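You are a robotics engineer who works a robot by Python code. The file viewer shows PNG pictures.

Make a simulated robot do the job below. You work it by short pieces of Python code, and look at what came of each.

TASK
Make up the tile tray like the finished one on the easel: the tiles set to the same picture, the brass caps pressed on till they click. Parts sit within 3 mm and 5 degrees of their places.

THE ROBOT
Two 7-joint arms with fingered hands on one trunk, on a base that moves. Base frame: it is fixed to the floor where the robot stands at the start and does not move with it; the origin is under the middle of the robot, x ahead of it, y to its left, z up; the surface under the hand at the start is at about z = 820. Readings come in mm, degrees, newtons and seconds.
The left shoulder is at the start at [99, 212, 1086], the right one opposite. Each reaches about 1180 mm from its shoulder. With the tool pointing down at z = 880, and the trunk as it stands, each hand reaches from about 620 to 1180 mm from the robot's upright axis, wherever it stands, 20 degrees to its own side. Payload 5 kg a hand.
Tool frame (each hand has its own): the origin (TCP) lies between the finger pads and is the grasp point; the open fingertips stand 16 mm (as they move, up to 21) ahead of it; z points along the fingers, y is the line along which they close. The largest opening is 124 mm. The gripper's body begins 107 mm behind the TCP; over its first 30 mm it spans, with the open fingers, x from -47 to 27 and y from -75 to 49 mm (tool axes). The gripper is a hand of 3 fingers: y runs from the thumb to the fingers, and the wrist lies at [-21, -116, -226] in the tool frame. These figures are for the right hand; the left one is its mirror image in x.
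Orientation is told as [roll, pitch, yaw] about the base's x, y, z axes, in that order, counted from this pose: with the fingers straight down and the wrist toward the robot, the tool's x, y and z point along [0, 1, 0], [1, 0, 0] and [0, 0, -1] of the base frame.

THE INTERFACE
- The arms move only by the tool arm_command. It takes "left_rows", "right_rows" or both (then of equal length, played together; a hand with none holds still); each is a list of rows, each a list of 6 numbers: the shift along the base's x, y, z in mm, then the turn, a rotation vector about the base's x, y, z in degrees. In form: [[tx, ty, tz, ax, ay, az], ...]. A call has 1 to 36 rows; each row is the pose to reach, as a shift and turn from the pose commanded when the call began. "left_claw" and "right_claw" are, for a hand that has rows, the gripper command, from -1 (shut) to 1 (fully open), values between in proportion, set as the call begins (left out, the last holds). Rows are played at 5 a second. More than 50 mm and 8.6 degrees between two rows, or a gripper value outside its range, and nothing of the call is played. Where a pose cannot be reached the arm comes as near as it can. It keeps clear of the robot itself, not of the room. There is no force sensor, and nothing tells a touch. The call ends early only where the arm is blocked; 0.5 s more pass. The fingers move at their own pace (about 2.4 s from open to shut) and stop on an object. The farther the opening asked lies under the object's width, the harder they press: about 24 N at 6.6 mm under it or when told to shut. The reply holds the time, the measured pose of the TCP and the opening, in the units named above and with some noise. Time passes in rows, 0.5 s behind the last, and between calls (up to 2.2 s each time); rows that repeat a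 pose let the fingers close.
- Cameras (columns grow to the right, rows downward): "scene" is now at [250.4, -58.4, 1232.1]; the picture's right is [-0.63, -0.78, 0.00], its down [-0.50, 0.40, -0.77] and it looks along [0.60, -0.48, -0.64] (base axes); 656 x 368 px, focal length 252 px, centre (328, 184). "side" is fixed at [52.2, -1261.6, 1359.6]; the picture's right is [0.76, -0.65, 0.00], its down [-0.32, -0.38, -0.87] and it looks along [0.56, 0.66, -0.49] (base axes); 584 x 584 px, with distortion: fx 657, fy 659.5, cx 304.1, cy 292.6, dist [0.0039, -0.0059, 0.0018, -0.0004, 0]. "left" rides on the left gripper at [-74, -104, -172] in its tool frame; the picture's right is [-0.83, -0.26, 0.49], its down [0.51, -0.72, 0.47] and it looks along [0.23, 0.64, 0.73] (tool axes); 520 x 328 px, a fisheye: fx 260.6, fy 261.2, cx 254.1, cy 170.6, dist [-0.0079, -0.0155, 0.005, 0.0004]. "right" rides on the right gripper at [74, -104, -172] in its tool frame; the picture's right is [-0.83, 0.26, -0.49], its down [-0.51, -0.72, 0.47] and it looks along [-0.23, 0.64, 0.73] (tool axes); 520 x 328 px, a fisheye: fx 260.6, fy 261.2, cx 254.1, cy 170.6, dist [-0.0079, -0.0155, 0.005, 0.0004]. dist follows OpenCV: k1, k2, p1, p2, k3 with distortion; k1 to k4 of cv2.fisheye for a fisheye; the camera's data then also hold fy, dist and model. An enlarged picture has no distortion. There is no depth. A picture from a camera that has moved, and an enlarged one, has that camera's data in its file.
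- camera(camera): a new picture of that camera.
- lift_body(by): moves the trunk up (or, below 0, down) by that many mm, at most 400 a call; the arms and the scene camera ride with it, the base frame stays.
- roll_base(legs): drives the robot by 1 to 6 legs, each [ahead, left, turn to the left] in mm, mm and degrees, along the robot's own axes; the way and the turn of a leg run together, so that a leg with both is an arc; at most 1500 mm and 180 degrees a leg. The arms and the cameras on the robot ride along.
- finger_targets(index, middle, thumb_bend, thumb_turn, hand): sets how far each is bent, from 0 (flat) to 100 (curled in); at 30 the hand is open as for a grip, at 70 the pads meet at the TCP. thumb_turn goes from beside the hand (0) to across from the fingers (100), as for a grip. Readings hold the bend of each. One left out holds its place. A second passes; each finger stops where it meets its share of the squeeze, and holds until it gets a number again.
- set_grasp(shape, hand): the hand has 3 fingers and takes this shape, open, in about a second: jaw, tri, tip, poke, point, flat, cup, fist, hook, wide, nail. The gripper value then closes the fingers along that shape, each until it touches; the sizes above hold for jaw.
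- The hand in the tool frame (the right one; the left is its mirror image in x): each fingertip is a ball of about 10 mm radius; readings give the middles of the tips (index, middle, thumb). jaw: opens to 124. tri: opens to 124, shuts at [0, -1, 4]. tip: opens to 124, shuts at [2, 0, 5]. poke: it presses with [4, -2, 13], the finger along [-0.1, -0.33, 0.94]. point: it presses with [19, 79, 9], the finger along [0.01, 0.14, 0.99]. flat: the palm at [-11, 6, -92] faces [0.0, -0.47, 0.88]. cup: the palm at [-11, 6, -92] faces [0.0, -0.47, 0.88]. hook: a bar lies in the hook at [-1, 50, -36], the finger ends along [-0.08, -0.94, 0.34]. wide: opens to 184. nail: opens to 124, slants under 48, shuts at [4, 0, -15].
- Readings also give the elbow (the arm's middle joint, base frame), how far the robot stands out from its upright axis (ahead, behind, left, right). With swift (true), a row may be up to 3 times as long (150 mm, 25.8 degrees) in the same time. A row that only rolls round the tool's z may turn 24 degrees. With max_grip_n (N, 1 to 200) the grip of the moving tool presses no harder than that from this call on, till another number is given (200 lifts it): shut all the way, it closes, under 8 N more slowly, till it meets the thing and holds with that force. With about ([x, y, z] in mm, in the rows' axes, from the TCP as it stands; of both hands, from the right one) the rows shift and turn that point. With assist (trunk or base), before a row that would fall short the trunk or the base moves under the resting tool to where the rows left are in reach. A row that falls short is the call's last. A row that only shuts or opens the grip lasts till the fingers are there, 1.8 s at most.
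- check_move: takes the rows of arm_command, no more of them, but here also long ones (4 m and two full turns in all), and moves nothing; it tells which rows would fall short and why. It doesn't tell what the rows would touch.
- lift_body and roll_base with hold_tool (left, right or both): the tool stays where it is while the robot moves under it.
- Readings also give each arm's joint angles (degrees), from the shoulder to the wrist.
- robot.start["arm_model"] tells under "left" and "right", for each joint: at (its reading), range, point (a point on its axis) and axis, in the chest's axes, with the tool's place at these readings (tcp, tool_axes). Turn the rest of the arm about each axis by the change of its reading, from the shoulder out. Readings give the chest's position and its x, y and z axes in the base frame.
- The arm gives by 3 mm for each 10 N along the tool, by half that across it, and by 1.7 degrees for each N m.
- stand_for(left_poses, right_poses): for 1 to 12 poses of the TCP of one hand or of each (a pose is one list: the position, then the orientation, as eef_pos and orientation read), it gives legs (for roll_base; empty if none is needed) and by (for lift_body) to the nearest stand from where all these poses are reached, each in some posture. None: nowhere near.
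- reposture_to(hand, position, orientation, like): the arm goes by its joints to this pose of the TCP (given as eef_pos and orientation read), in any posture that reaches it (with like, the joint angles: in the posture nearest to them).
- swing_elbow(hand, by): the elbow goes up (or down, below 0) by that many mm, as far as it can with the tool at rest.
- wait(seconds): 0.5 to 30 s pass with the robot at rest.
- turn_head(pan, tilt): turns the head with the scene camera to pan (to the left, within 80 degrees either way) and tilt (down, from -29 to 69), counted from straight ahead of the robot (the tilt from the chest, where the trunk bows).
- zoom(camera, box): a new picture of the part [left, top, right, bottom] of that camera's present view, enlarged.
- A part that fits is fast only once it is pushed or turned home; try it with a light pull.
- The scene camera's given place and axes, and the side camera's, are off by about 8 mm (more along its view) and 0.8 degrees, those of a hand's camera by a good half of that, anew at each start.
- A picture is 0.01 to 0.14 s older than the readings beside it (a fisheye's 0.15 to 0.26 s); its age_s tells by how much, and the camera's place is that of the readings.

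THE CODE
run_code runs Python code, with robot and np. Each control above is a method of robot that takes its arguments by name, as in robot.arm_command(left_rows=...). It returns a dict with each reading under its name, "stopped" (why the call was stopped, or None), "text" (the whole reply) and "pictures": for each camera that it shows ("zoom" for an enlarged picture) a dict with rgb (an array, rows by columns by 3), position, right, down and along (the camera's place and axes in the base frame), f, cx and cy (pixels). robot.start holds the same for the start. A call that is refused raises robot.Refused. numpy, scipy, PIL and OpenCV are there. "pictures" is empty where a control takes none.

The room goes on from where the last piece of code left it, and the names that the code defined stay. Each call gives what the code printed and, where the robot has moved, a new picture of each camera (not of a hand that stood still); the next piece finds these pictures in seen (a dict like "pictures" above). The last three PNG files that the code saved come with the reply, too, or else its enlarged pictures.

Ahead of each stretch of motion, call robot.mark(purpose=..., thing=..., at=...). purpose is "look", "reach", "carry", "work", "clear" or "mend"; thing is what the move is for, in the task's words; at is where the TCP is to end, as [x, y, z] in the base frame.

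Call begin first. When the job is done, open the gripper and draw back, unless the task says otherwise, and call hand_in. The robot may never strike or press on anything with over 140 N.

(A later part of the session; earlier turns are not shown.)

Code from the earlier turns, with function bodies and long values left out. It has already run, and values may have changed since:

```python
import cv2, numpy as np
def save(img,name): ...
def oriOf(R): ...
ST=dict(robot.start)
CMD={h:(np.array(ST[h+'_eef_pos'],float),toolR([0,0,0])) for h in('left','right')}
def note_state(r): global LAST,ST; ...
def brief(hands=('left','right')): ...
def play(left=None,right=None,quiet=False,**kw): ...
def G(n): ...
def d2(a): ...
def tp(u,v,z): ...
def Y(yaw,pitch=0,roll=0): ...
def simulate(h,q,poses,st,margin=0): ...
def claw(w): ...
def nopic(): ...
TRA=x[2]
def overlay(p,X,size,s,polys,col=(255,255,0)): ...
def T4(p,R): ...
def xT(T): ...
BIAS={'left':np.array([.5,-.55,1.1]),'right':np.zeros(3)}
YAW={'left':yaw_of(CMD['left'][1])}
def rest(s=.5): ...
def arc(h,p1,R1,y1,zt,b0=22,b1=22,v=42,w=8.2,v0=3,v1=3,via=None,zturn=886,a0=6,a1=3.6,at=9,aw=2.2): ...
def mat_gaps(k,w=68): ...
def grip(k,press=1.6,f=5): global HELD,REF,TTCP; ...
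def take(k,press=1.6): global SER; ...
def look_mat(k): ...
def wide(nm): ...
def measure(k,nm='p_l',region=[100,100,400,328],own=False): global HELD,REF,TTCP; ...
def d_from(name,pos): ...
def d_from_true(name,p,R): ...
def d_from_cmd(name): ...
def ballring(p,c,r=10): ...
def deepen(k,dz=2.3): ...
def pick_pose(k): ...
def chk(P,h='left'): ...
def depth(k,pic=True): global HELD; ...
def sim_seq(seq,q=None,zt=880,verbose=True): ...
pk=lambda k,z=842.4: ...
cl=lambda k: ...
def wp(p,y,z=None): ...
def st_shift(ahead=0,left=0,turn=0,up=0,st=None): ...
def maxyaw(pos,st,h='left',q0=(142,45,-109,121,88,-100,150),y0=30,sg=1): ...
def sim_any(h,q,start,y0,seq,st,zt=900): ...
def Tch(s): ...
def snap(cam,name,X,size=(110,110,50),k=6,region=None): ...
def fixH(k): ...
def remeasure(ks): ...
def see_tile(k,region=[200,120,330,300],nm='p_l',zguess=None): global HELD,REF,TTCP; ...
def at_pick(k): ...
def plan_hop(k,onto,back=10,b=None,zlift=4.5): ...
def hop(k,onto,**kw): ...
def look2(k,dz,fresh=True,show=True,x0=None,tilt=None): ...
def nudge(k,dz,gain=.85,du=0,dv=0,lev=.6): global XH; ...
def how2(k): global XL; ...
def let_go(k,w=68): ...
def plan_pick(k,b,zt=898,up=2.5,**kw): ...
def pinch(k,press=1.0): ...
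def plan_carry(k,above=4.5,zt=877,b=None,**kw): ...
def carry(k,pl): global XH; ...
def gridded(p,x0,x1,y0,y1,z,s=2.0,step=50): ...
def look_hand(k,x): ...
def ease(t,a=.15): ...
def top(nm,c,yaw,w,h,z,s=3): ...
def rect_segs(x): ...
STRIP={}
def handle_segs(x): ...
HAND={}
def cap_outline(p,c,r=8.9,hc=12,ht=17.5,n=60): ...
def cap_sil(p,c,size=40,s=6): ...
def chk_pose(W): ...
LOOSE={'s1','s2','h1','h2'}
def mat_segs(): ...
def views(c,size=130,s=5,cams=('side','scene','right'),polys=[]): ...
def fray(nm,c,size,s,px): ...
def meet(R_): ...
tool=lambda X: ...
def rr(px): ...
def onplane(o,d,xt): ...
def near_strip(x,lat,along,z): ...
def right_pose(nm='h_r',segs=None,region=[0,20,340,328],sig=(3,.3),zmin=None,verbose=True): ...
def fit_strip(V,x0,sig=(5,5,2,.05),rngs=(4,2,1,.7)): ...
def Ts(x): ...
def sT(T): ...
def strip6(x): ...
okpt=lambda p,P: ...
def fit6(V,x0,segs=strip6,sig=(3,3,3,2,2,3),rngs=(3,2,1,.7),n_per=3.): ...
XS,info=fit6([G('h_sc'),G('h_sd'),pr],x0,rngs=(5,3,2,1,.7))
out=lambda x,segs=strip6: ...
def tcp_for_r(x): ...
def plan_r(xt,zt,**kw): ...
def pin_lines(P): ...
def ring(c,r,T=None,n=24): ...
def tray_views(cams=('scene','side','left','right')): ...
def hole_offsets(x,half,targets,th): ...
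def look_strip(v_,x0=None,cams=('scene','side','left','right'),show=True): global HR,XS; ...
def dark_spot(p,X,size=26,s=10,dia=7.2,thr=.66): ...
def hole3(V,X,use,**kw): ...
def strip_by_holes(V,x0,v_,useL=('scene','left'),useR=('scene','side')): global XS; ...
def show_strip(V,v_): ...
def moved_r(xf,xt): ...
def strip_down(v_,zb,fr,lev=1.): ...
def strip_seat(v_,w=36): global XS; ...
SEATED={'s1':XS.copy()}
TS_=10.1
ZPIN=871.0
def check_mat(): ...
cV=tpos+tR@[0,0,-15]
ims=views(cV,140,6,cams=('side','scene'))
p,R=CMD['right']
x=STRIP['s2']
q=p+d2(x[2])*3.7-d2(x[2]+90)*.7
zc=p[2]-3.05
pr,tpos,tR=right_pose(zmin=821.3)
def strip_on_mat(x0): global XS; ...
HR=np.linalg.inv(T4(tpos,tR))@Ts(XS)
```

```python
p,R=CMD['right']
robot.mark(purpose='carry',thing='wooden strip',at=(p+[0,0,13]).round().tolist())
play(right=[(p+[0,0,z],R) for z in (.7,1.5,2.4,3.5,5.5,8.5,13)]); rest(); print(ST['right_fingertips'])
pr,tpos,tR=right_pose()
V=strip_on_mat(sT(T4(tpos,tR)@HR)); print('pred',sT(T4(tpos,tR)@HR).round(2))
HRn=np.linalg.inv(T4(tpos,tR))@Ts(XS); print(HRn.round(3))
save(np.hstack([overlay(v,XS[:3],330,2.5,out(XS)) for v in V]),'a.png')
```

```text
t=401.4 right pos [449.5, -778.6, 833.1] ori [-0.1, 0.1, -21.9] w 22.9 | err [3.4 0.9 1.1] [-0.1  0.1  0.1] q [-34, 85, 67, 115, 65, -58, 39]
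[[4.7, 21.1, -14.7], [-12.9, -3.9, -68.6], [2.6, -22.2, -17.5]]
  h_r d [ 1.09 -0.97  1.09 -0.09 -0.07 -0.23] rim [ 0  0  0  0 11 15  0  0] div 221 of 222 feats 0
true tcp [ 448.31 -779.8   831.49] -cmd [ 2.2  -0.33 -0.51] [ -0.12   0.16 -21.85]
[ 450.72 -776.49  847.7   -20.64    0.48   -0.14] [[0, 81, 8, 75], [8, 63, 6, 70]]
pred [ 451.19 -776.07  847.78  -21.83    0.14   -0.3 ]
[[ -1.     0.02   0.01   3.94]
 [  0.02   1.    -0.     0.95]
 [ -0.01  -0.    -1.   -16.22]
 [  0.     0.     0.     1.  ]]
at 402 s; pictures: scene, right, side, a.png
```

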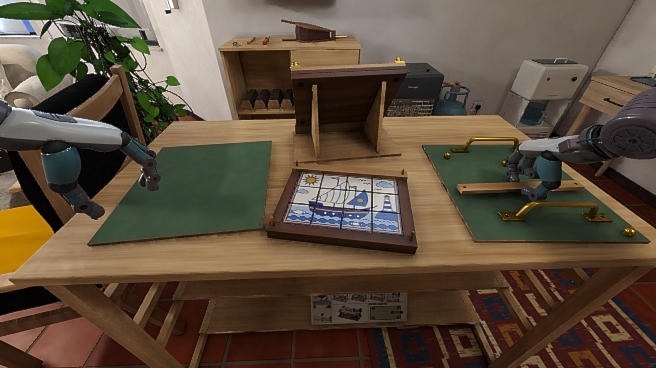

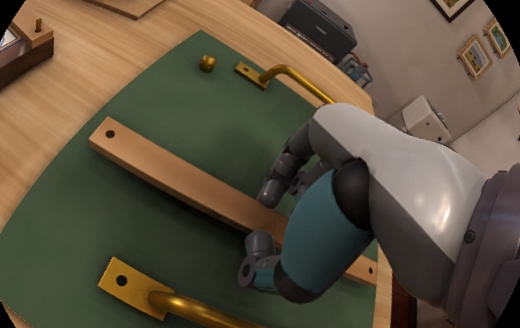

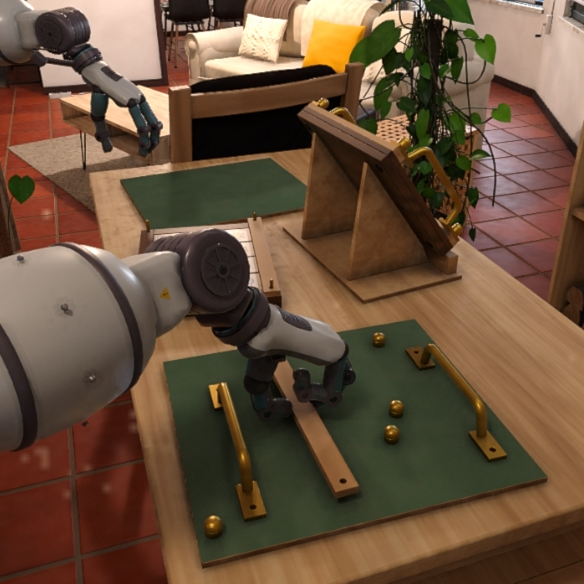

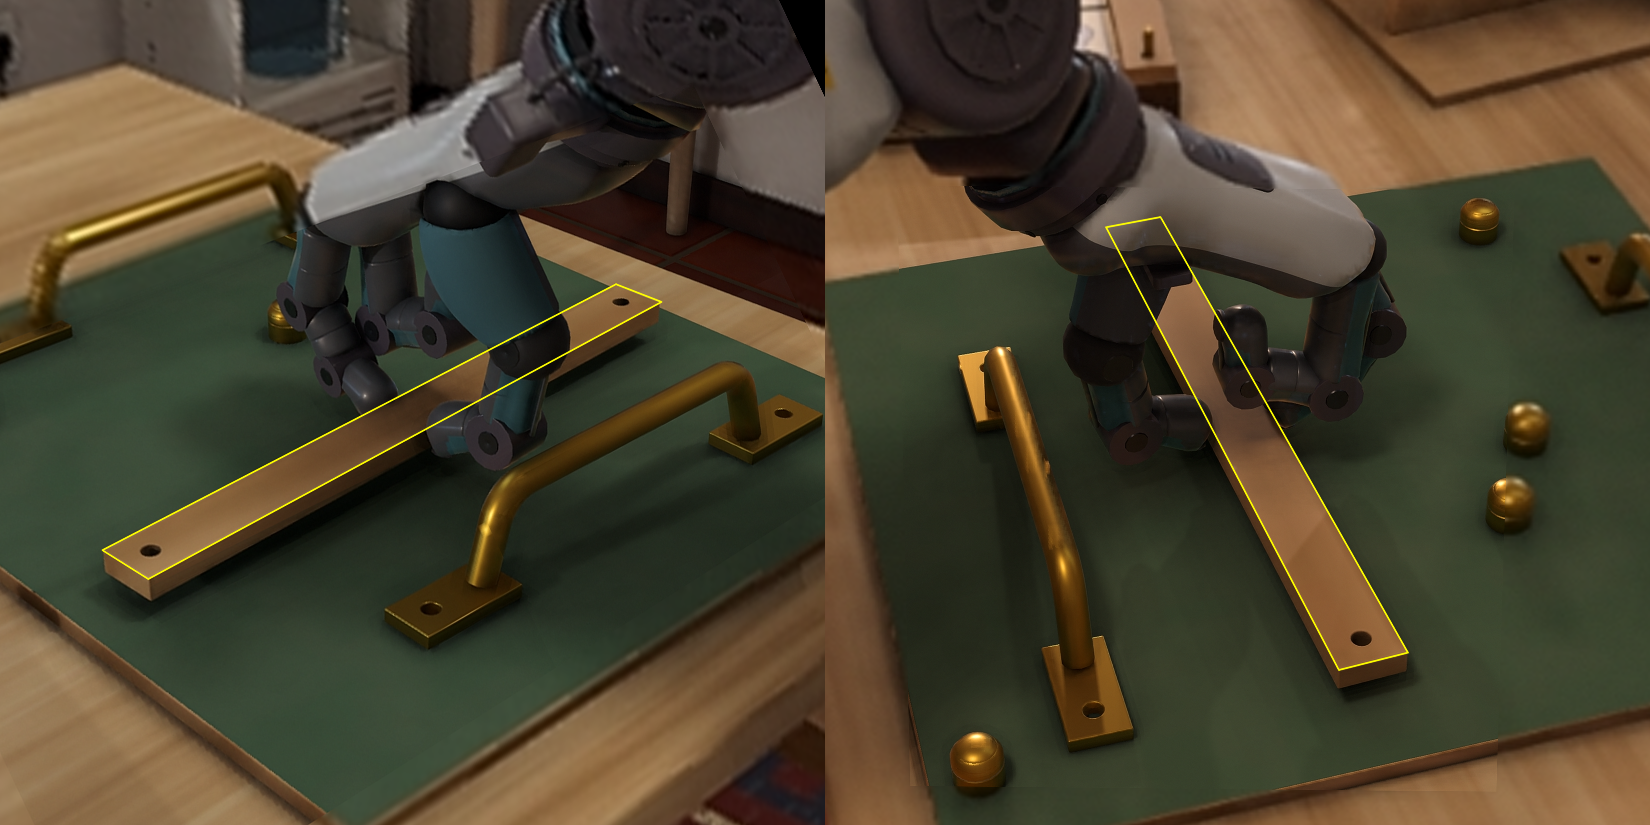

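```python
HR=HRn
xt=np.r_[np.array(tp(0,-100.6,0))[:2],ZPIN+6+TS_,TRA,0,XS[5]]
P,y=plan_r(xt,888,b0=16,b1=12,zturn=872); chk(P,'right')
for p,R in P: print(p.round(1),oriOf(R).round(1))
```

```text
25 rows to [ 481.4 -323.5  871.5] [  0.4   0.2 -31.9] (array([-36.65, 134.45,  72.75, 138.96,  60.81, -93.06, 115.56]), 0.3, 184, 183, 6)
every row is in reach
[ 446.1 -779.5  836.1] [  0.   0. -22.]
[ 446.1 -779.5  843.8] [  0.   0. -22.]
[ 446.1 -779.5  856.1] [  0.   0. -22.]
[ 446.1 -779.5  872.1] [  0.   0. -22.]
[ 446.4 -775.8  883.6] [  0.   0. -22.]
[ 447.2 -765.1  887.9] [  0.    0.  -22.2]
[ 448.5 -748.   888. ] [  0.    0.  -22.5]
[ 450.3 -725.4  888. ] [  0.   0. -23.]
[ 452.5 -697.2  888. ] [  0.1   0.  -23.6]
[ 455.1 -663.8  888. ] [  0.1   0.  -24.4]
[ 457.7 -629.2  888. ] [  0.1   0.1 -25.2]
[ 460.4 -594.6  888. ] [  0.1   0.1 -26. ]
[ 463.1 -560.   888. ] [  0.2   0.1 -26.8]
[ 465.8 -525.4  888. ] [  0.2   0.1 -27.5]
[ 468.4 -490.8  888. ] [  0.2   0.1 -28.3]
[ 471.1 -456.2  888. ] [  0.3   0.1 -29.1]
[ 473.8 -421.7  888. ] [  0.3   0.1 -29.9]
[ 476.2 -390.9  888. ] [  0.3   0.1 -30.6]
[ 478.1 -365.6  888. ] [  0.3   0.2 -31.2]
[ 479.6 -345.8  888. ] [  0.3   0.2 -31.6]
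[ 480.7 -331.7  887.7] [  0.4   0.2 -31.8]
[ 481.3 -324.3  883.4] [  0.4   0.2 -31.9]
[ 481.4 -323.5  877.4] [  0.4   0.2 -31.9]
[ 481.4 -323.5  873.6] [  0.4   0.2 -31.9]
[ 481.4 -323.5  871.5] [  0.4   0.2 -31.9]
at 402 s; pictures: scene, side
```

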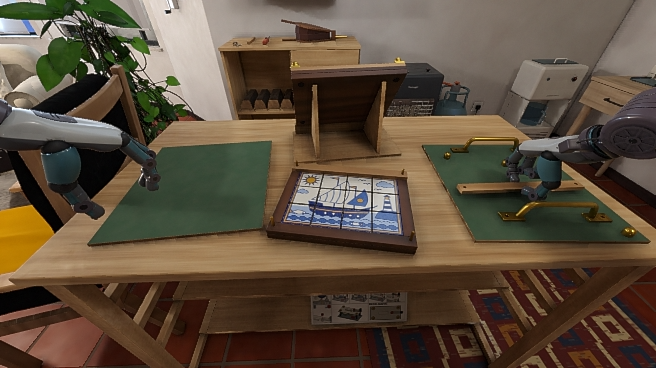

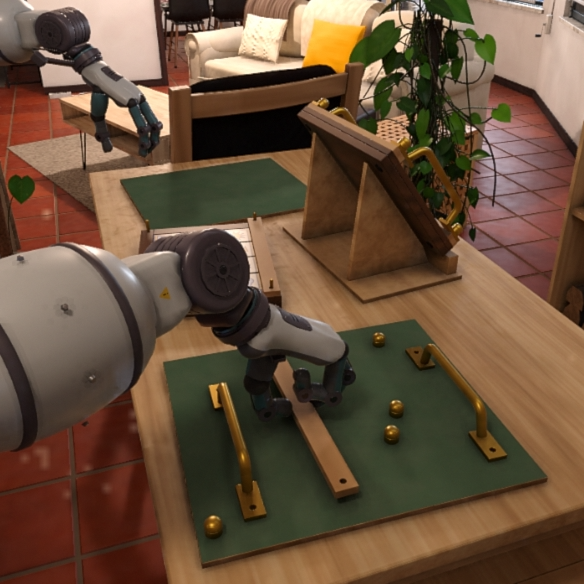

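```python
robot.mark(purpose='carry',thing='wooden strip',at=P[-1][0].round().tolist())
play(right=P); YAW['right']=y; rest(); print(ST['right_fingertips'])
V=tray_views(('scene','side','left')); XS=xt.copy(); strip_by_holes(V,xt,-100.6); show_strip(V,-100.6)
```

```text
t=407.2 right pos [484.5, -321.0, 871.3] ori [0.0, -0.1, -31.9] w 22.6 | err [ 3.1  2.5 -0.2] [-0.4 -0.   0. ] q [-39, 134, 74, 139, 60, -94, 115]
[[4.7, 20.1, -14.4], [-12.9, -3.9, -68.6], [2.6, -22.2, -17.5]]
  hole [-134.83  -99.24  886.85] [0.11, 0.11] [('scene', 0.77, 1.03, 1.0), ('left', 0.82, 1.04, 1.0)]
  hole [ 133.28 -101.73  887.62] [0.06, 0.06] [('scene', 0.84, 1.04, 1.0), ('side', 0.75, 1.01, 1.0)]
length 268.12 [ 485.95 -319.23  887.24  -31.24    0.16   -0.14] hole bottoms from the pin tops: [-0.64  1.34  5.75] [-0.85 -1.16  6.52]
at 408 s; pictures: scene, right, side, a.png
```

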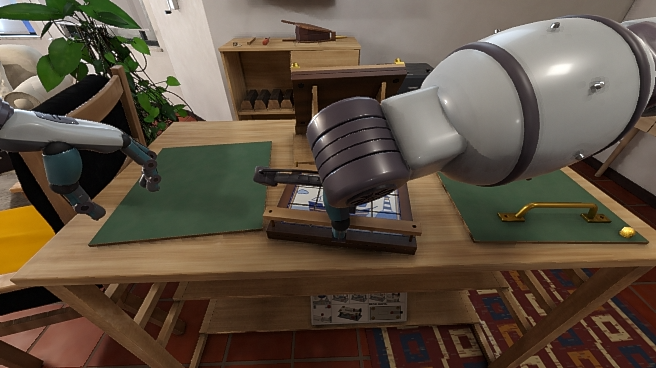

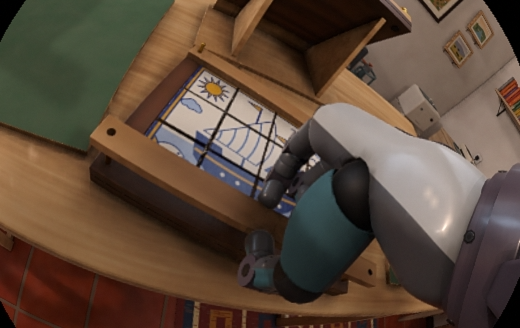

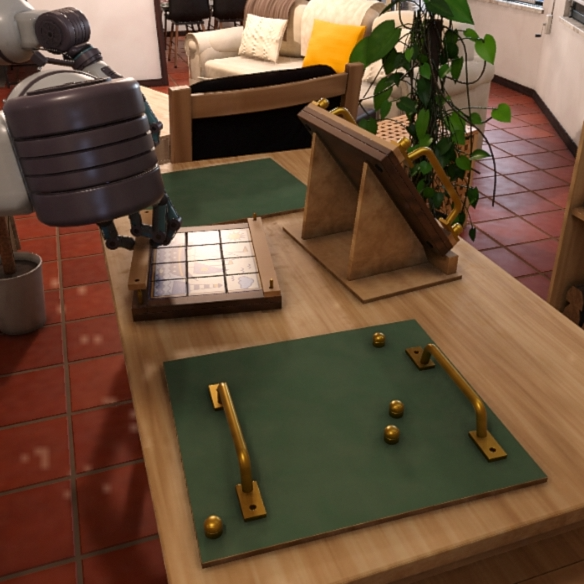

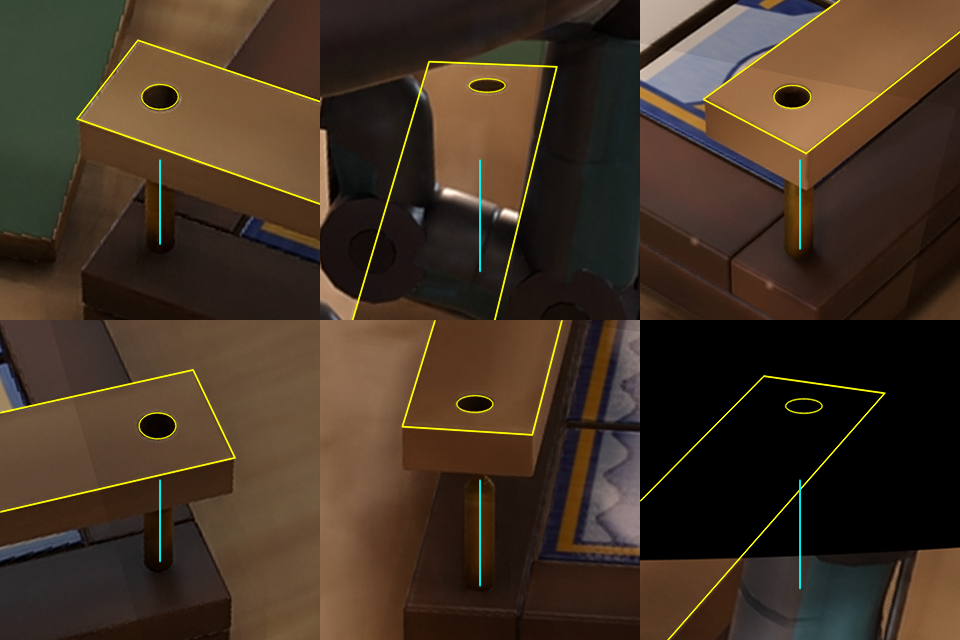

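```python
V=strip_down(-100.6,ZPIN-5.5,(.92,.75,.6,.45,.3,.14,0))
```

```text
t=409.4 right pos [481.7, -322.5, 859.2] ori [0.5, 0.1, -31.6] w 22.6 | err [ 0.8  1.6 -0.6] [-0.1 -0.  -0.2] q [-39, 134, 73, 139, 58, -93, 115]
[[4.7, 21.8, -15.2], [-12.9, -3.9, -68.6], [2.6, -22.2, -17.5]]
  hole [-133.88 -101.17  876.42] [0.11, 0.11] [('scene', 0.77, 1.03, 1.0), ('left', 0.83, 1.04, 1.0)]
  hole [ 134.11 -101.28  874.94] [0.07, 0.07] [('scene', 0.8, 1.03, 0.88), ('side', 0.77, 1.02, 1.0)]
length 268.0 [ 484.86 -319.61  875.68  -30.73   -0.32   -0.14] hole bottoms from the pin tops: [ 0.16 -0.59 -4.68] [-0.04 -0.7  -6.16]
at 410 s; pictures: scene, right, side, a.png
```

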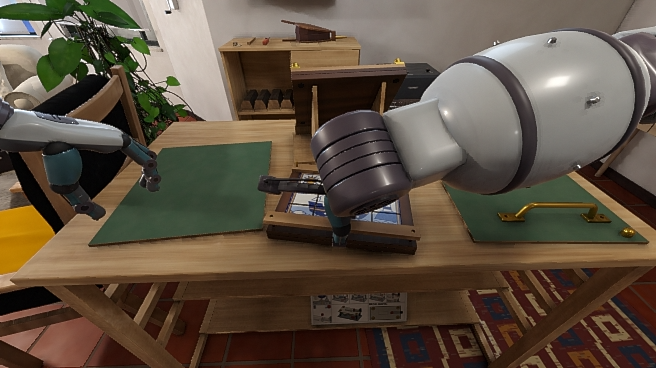

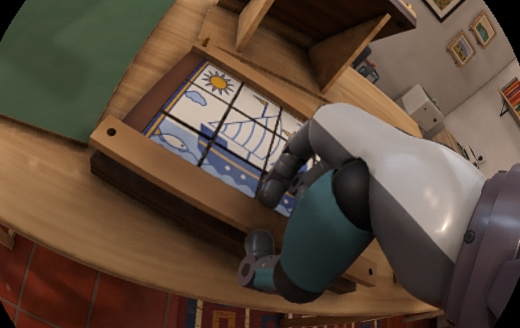

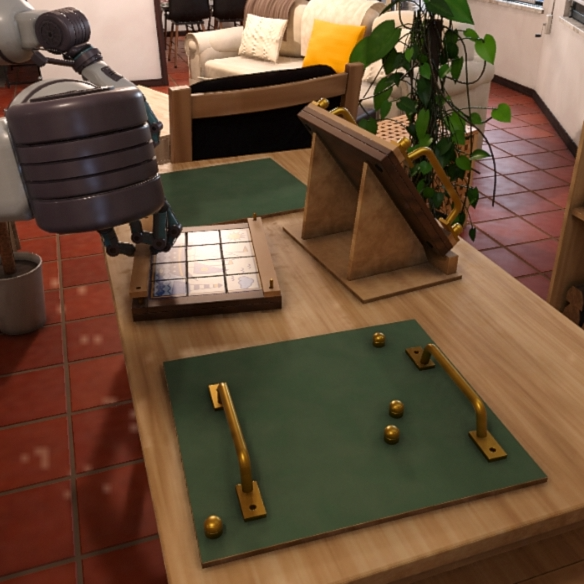

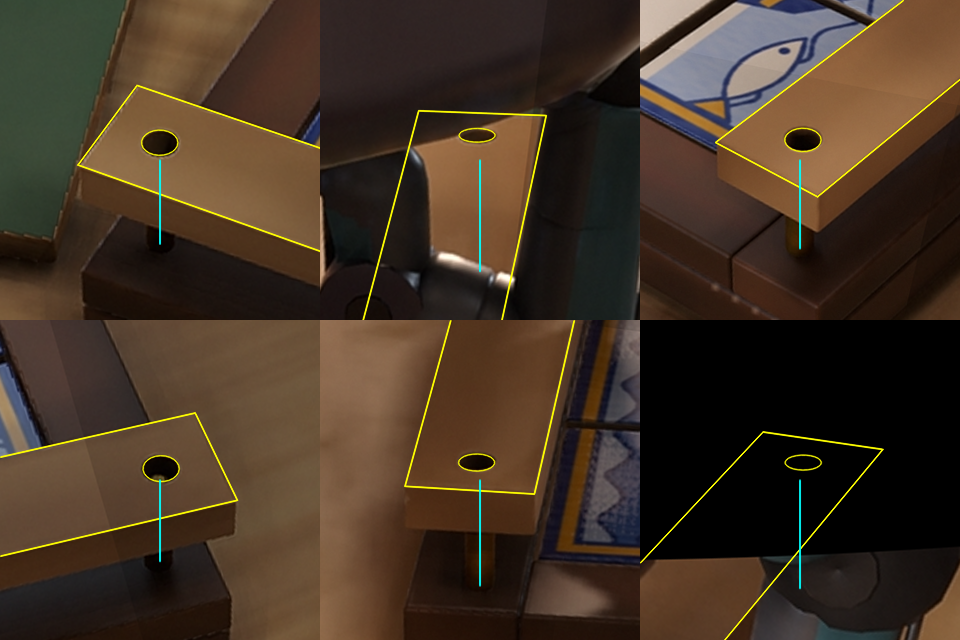

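```python
strip_seat(-100.6)
```

```text
t=411.4 right pos [483.1, -322.8, 842.0] ori [0.2, 0.1, -31.4] w 22.6 | err [1.6 1.6 0.6] [-0.  -0.1 -0. ] q [-41, 135, 72, 139, 56, -93, 116]
strip top over the rim 10.2 [ 486.32 -320.07  856.83  -30.8     0.2    -0.2 ] [[3, 75, 8, 87], [1, 52, 0, 53], [0, 44, 7, 44]]
t=412.9 right pos [482.8, -322.8, 842.3] ori [0.2, 0.1, -31.4] w 36.2 | err [1.3 1.6 0.9] [-0.  -0.1 -0. ] q [-41, 135, 72, 139, 56, -93, 116]
let go: top over the rim 9.85 [  0.2    0.24 856.48] [ 485.56 -320.13  856.48  -30.75    0.01   -0.45] [[2, 73, 8, 90], [6, 78, 1, 74], [0, 56, 7, 64]]
at 413 s; pictures: scene, right, side, a.png
```

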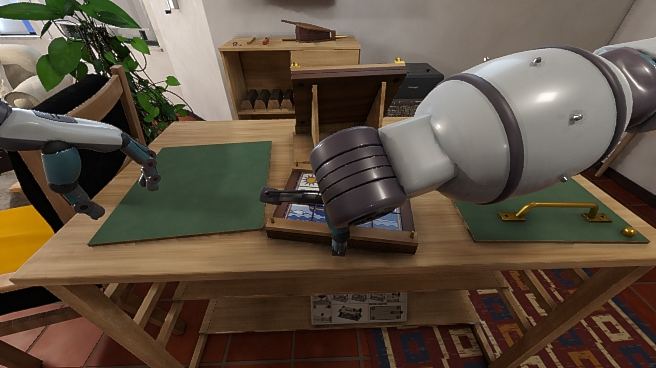

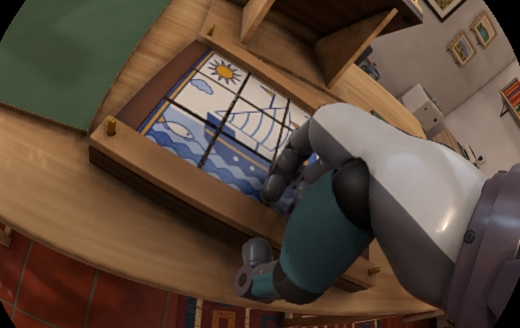

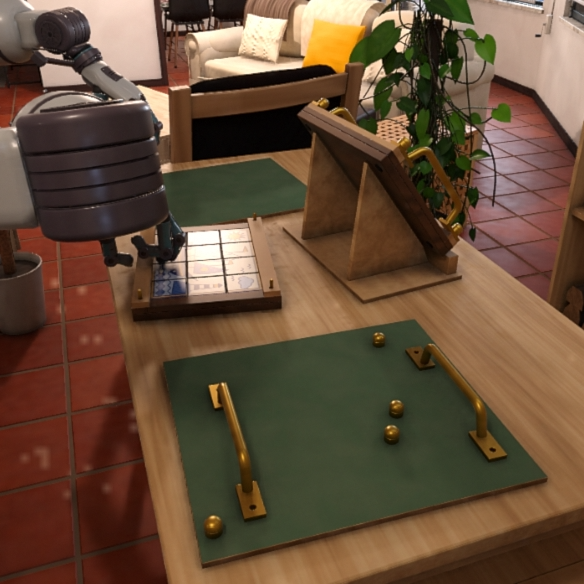

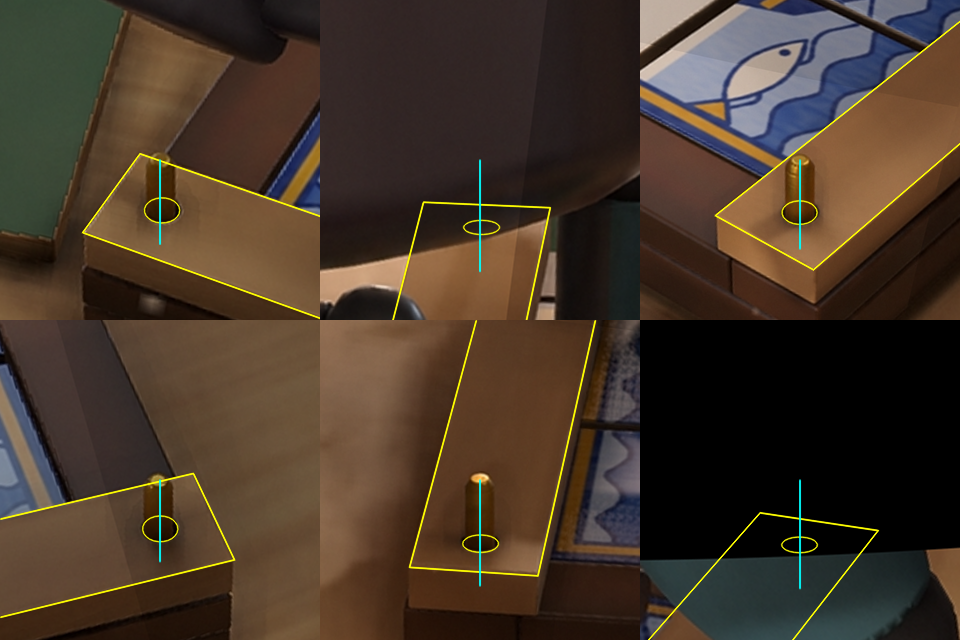

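```python
SEATED['s2']=XS.copy()
h=HAND['h1']; ZBAR=868.6
def bar_tcp(h,z,xo=-3.):  # TCP so that the bar's middle lies at tool x=xo
    R=Y(h[2]); return np.r_[h[:2],z]-R[:,0]*xo,R
p1,R1=bar_tcp(h,910); p1=p1-BIAS['right']
P=arc('right',p1,R1,h[2],910,b0=30,b1=1,v=46,v0=4,v1=5,zturn=885,a0=7)
q=np.array(ST['right_joint angles']); s=simulate('right',q,P,ST); print(len(P),s); chk(P,'right')
for p,R in P[:9]: print(p.round(1))
# later: carry to the left end
q=s[0]
for u_ in(-134.3,134.3):
    W=[(p1*(1-t)+t*tp(u_,0,925),Y(h[2]*(1-t)+t*(TRA+90))) for t in np.linspace(0,1,20)]+[(tp(u_,0,z),Y(TRA+90)) for z in(910,895)]
    print(u_,simulate('right',q,W,ST))
```

```text
21 (array([-36.43, 106.02,  72.76,  83.64,  79.14, -56.34,  26.65]), 0.2, 115, 208, 7)
every row is in reach
[ 481.5 -324.4  846.4]
[ 481.5 -324.4  857.3]
[ 481.5 -324.4  874.6]
[ 482.2 -327.2  895.6]
[ 485.2 -339.3  907.5]
[ 490.7 -361.7  910. ]
[ 498.2 -392.4  910. ]
[ 507.7 -431.1  910. ]
[ 518.2 -473.9  910. ]
-134.3 (array([-43.85, 137.43,  80.27, 104.97, 103.08, -48.87, -10.82]), 0.2, 33, 246, 3)
134.3 (array([-39.67, 106.67,  77.05, 115.85, 113.54, -56.84, -33.62]), 0.2, 117, 241, 3)
at 413 s; pictures: scene, side
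```

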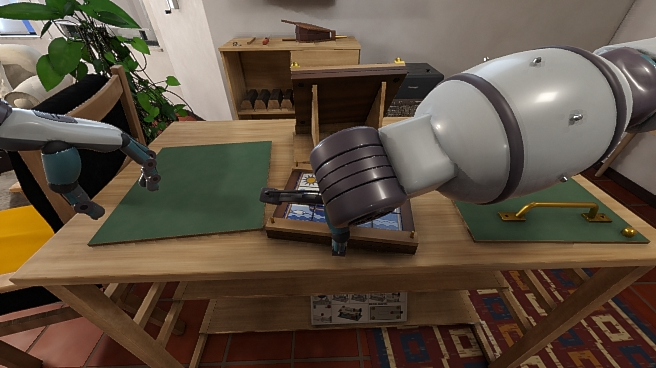

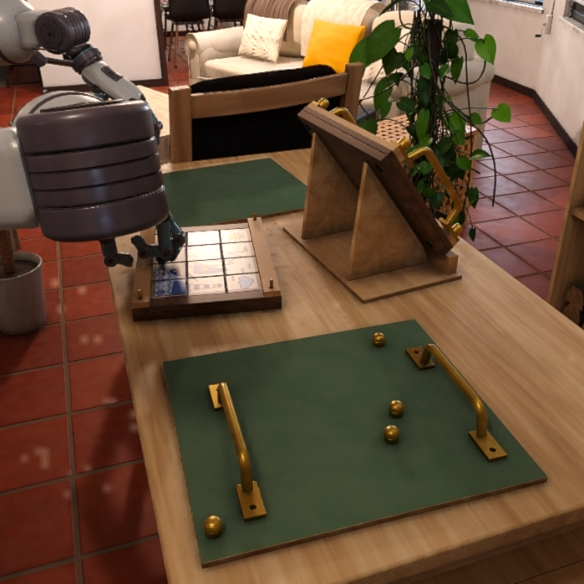

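```python
robot.mark(purpose='reach',thing='brass handle',at=np.r_[p1[:2],866].round().tolist())
play(right=P,max_grip_n=200); YAW['right']=h[2]
r=robot.set_grasp(shape='jaw',hand='right'); note_state(r); print(ST['right_fingertips']); brief(['right'])
pr,tpos,tR=right_pose()
V=check_mat()
save(np.hstack([overlay(v,np.r_[h[:2],880],300,2.5,[]) for v in V]),'a.png')
```

```text
t=417.5 right pos [616.8, -869.9, 909.9] ori [-0.3, -0.2, -23.4] w 36.6 | err [ 0.9  2.2 -0.7] [-0.4 -0.1 -0.1] q [-36, 106, 72, 84, 79, -56, 27]
[[7.7, 68.8, 3.9], [-16.0, 68.7, 4.6], [0.6, -69.8, 3.2]]
t=418.4 right pos [616.8, -869.8, 909.9] ori [-0.4, -0.3, -23.4] w 114.7 | err [ 0.9  2.3 -0.7] [-0.5 -0.1 -0.1] q [-36, 106, 72, 84, 79, -56, 27]
  h_r d [-0.92  0.78  0.33  0.    0.13 -0.11] rim [ 0  0  2  0  0 15  0  0] div 165 of 165 feats 0
true tcp [ 616.64 -871.17  909.2 ] -cmd [ 0.76  0.9  -1.4 ] [ -0.16  -0.04 -23.29]
h1 moved [-0.02  0.04 -0.01] 190 / 193
h2 moved [-0.04  0.01 -0.01] 206 / 216
at 419 s; pictures: scene, right, side, a.png
```

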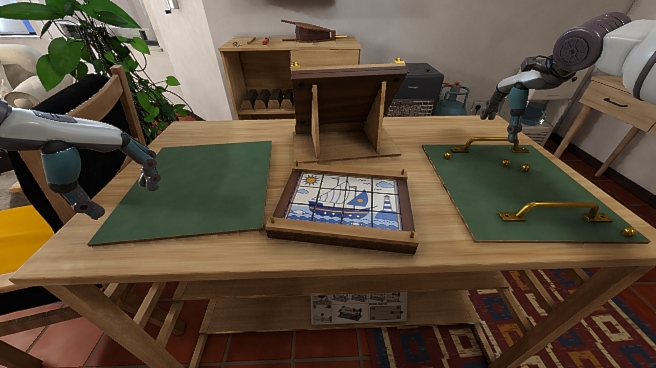

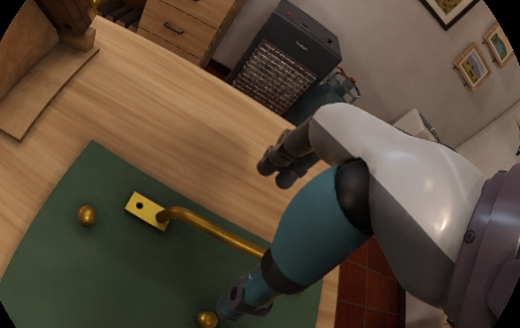

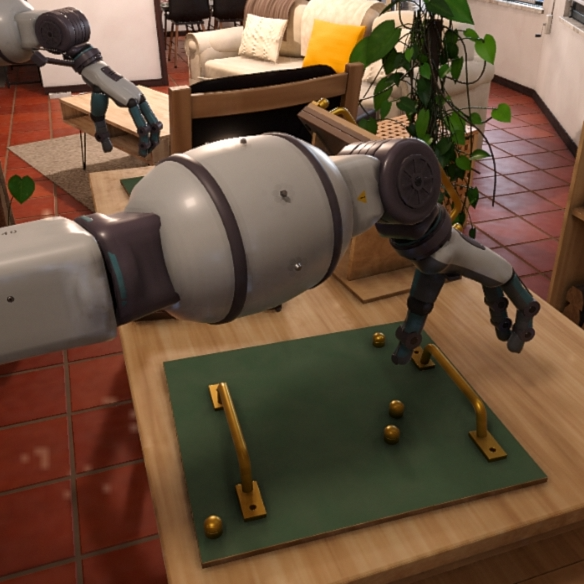

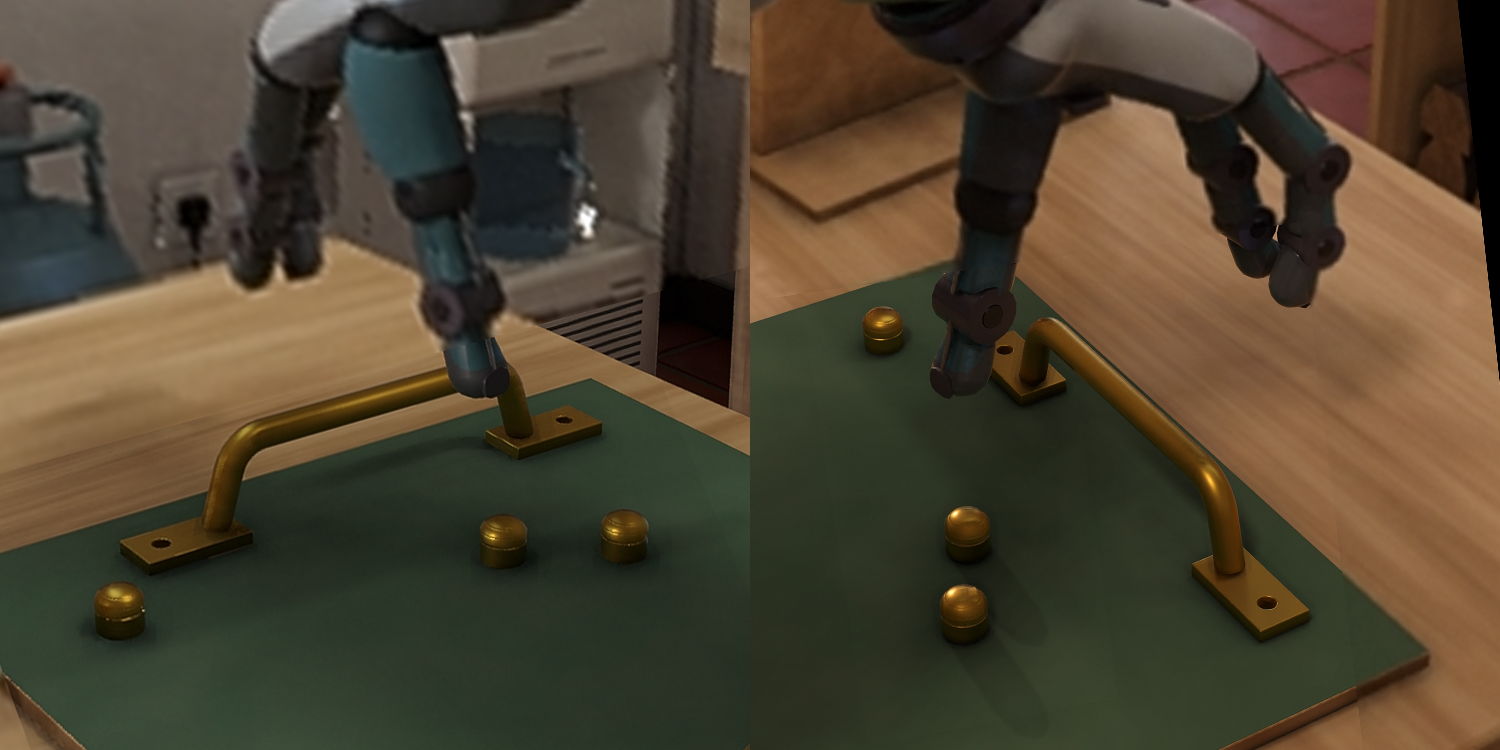

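```python
h=HAND['h1']; BIAS['right']=np.array([.8,.9,-1.2])
p1,R1=bar_tcp(h,866.); p1=p1-BIAS['right']; p0=CMD['right'][0]
play(right=[(p1+(p0-p1)*f,R1) for f in(.94,.82,.66,.49,.33,.19,.08,.02,0)],right_claw=claw(26)); print(ST['right_fingertips'])
pr,tpos,tR=right_pose()
c=np.r_[h[:2],875]; save(np.hstack(views(c,110,6,cams=('side','scene'))+[overlay(pr,c,110,6,[])]),'a.png')
```

```text
t=420.8 right pos [618.2, -870.6, 867.9] ori [-0.4, -0.3, -23.4] w 26.3 | err [1.9 1.4 0.7] [-0.5 -0.1 -0.1] q [-38, 106, 70, 84, 78, -52, 29]
[[7.9, 20.6, 3.6], [-16.1, 21.0, 3.4], [1.5, -20.7, 2.5]]
  h_r d [-0.32 -0.09 -0.    0.06  0.25 -0.1 ] rim [ 3  0  4  0  1 15  0  0] div 113 of 118 feats 0
true tcp [ 617.3  -871.71  866.49] -cmd [ 1.04  0.32 -0.71] [ -0.23  -0.16 -23.33]
at 421 s; pictures: scene, right, side, a.png
```

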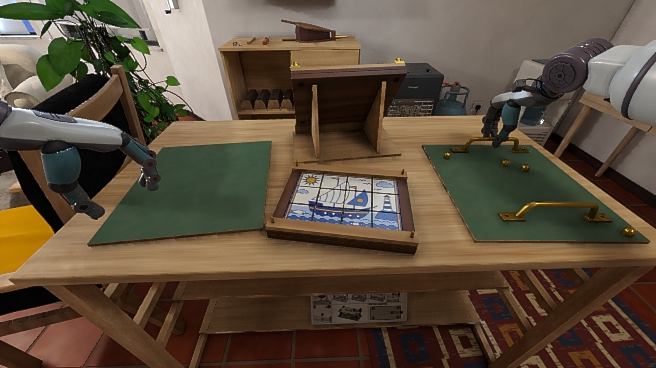

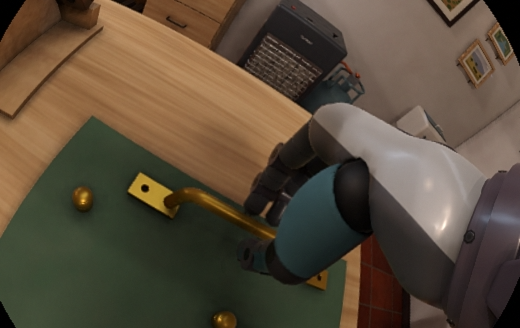

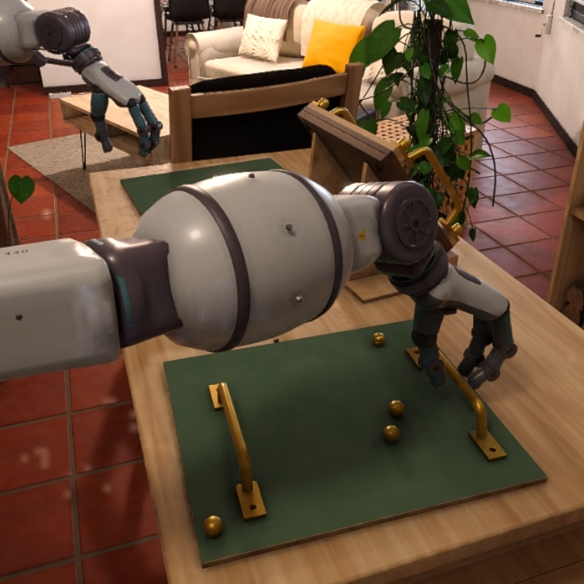

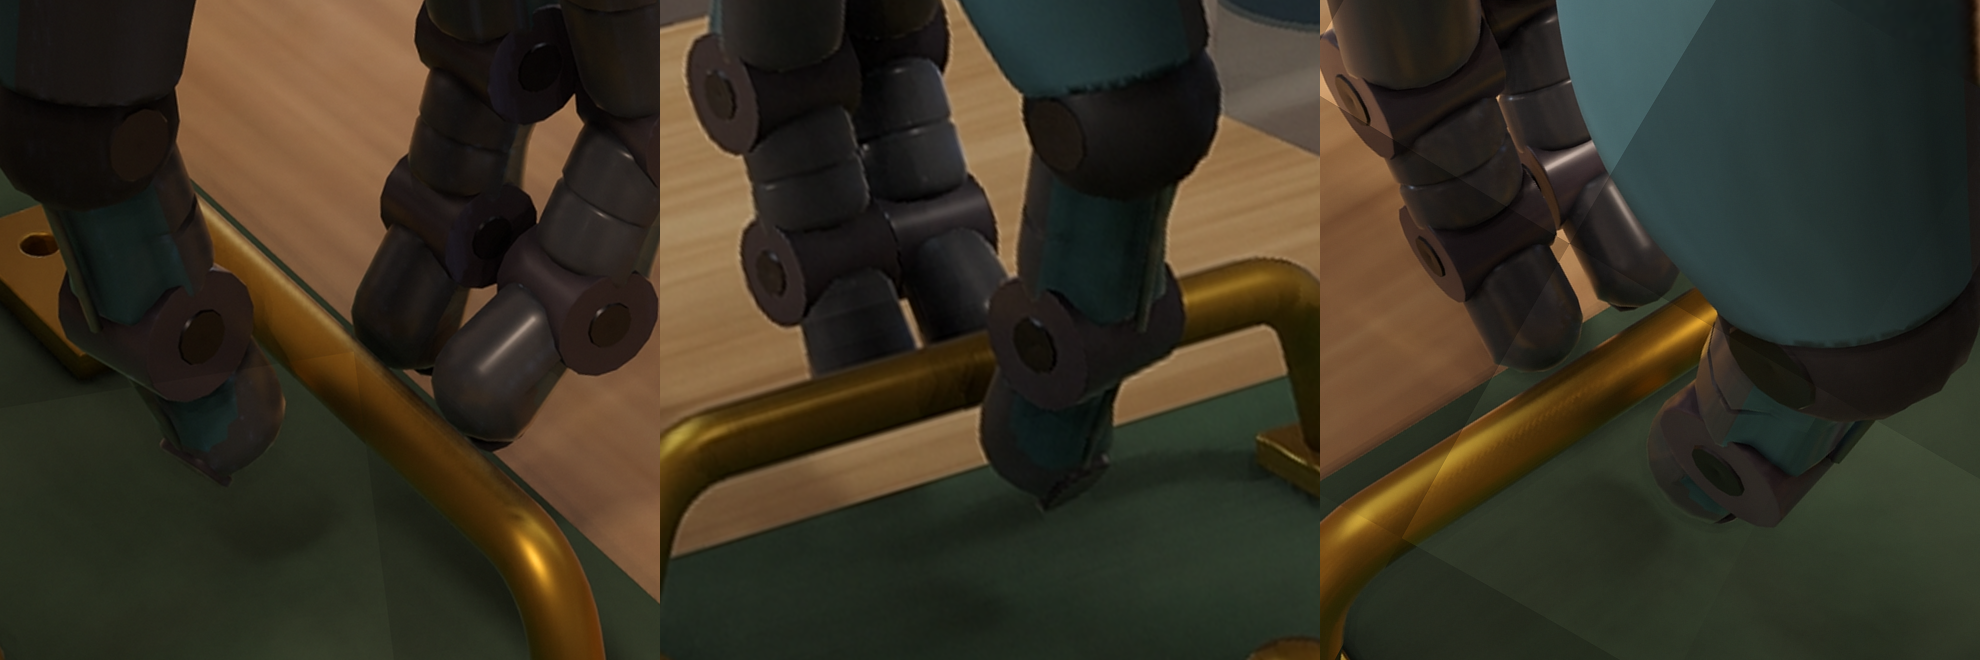

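```python
play(right=[CMD['right']],right_claw=-1,max_grip_n=20); print(ST['right_fingertips'])
pr,tpos,tR=right_pose(segs=[s for s in mat_segs()][6:])
V=check_mat()
c=np.r_[h[:2],875]; save(np.hstack(views(c,110,6,cams=('side','scene'))+[overlay(pr,c,110,6,[])]),'a.png')
```

```text
t=422.5 right pos [618.1, -872.4, 867.2] ori [-0.4, -0.3, -23.4] w 3.2 | err [ 1.8 -0.4  0. ] [-0.5 -0.1 -0.1] q [-38, 106, 70, 84, 78, -52, 29]
[[8.5, 6.2, 4.3], [-15.4, 5.2, 2.4], [-0.1, -5.5, 1.2]]
  h_r d [ 0.52  0.14  0.57 -0.01  0.04 -0.1 ] rim [ 0  0  0  0  0  0 55  0] div 47 of 47 feats 0
true tcp [ 617.12 -872.07  865.87] -cmd [ 0.85 -0.03 -1.33] [ -0.1    0.01 -23.27]
h1 moved [ 0.54 -1.05  0.73] 39 / 49
h2 moved [-0.03 -0.03  0.01] 199 / 216
at 422 s; pictures: scene, right, side, a.png
```

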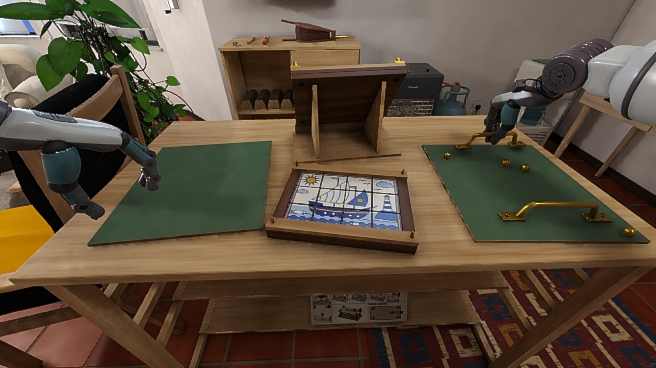

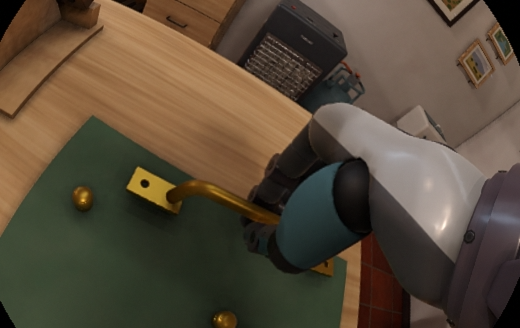

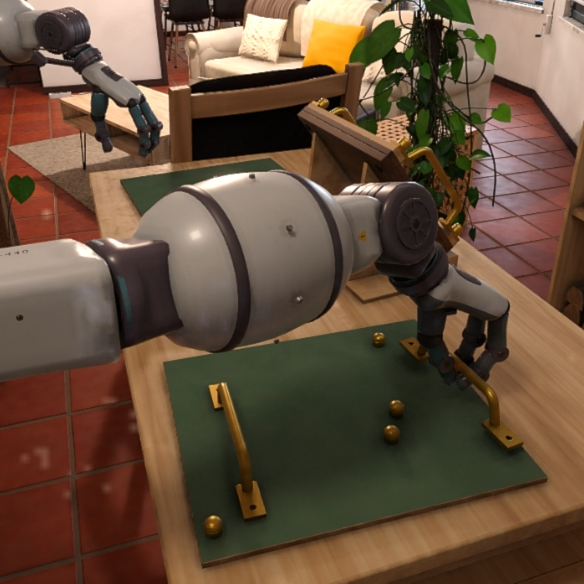

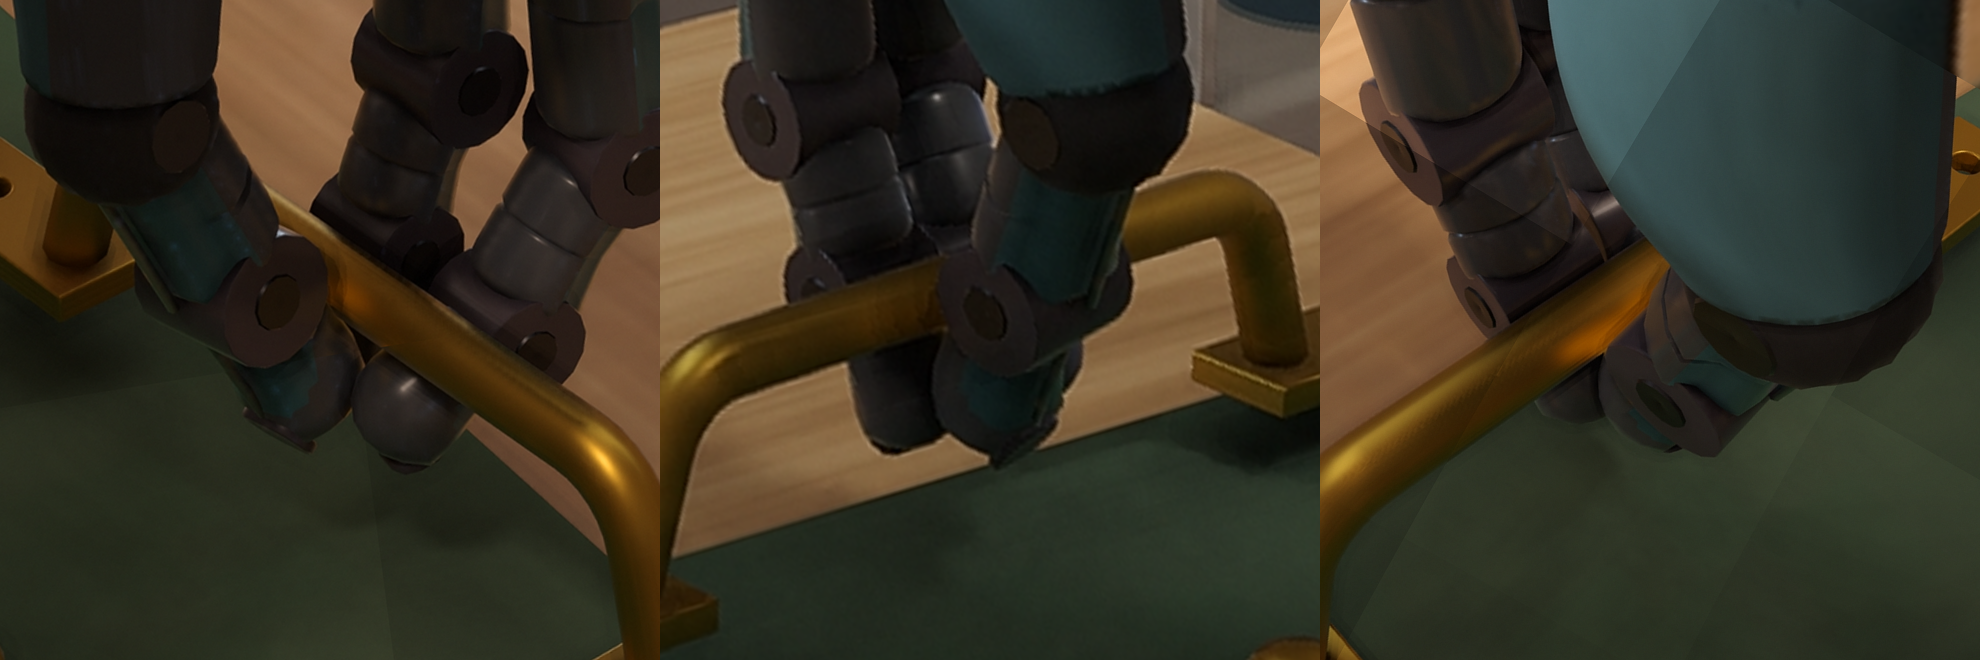

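```python
HAND['h1'][:3]=[615.9,-873.9,-23.3]
def handle6(x):
    T=Ts(x); c=T[:3,3]; u,v,n=T[:3,:3].T; uo,ui,hv=112.5,66.5,11.43; S=[]
    for s in(1,-1):
        S.append((c+s*uo*u-hv*v,c+s*uo*u+hv*v,s*u,{}))
        for sg in(1,-1): S.append((c+sg*hv*v+s*ui*u,c+sg*hv*v+s*uo*u,sg*v,{}))
    return S
def hout(x):
    T=Ts(x); f=lambda L:np.array(L,float)@T[:3,:3].T+T[:3,3]; o=[]
    for s in(1,-1):
        o.append(f([[s*112.5,11.43,0],[s*112.5,-11.43,0],[s*66.5,-11.43,0],[s*66.5,11.43,0]])); o.append(f(ring([s*100.6,0,0],3.6)))
    ax=[[-76,0,0],[-76,0,22],[-72,0,31],[-63,0,34.6],[63,0,34.6],[72,0,31],[76,0,22],[76,0,0]]
    o.append((f(ax+ax[::-1]),(0,255,255)))
    return o
snap('scene','h_sc',None,region=[430,110,560,180]); snap('side','h_sd',None,region=[380,320,545,470]); V=[G('h_sc'),G('h_sd'),pr]
x0=np.array([615.9,-873.9,846,-22,0,0.])
ims=[]
for s in(-1,1):
    X=Ts(x0)[:3,:3]@np.array([s*100.6,0,0])+x0[:3]
    ims.append(np.hstack([overlay(v,X,80,6,hout(x0)) for v in V]))
save(np.vstack(ims),'a.png')
```

```text
at 422 s; pictures: a.png
```

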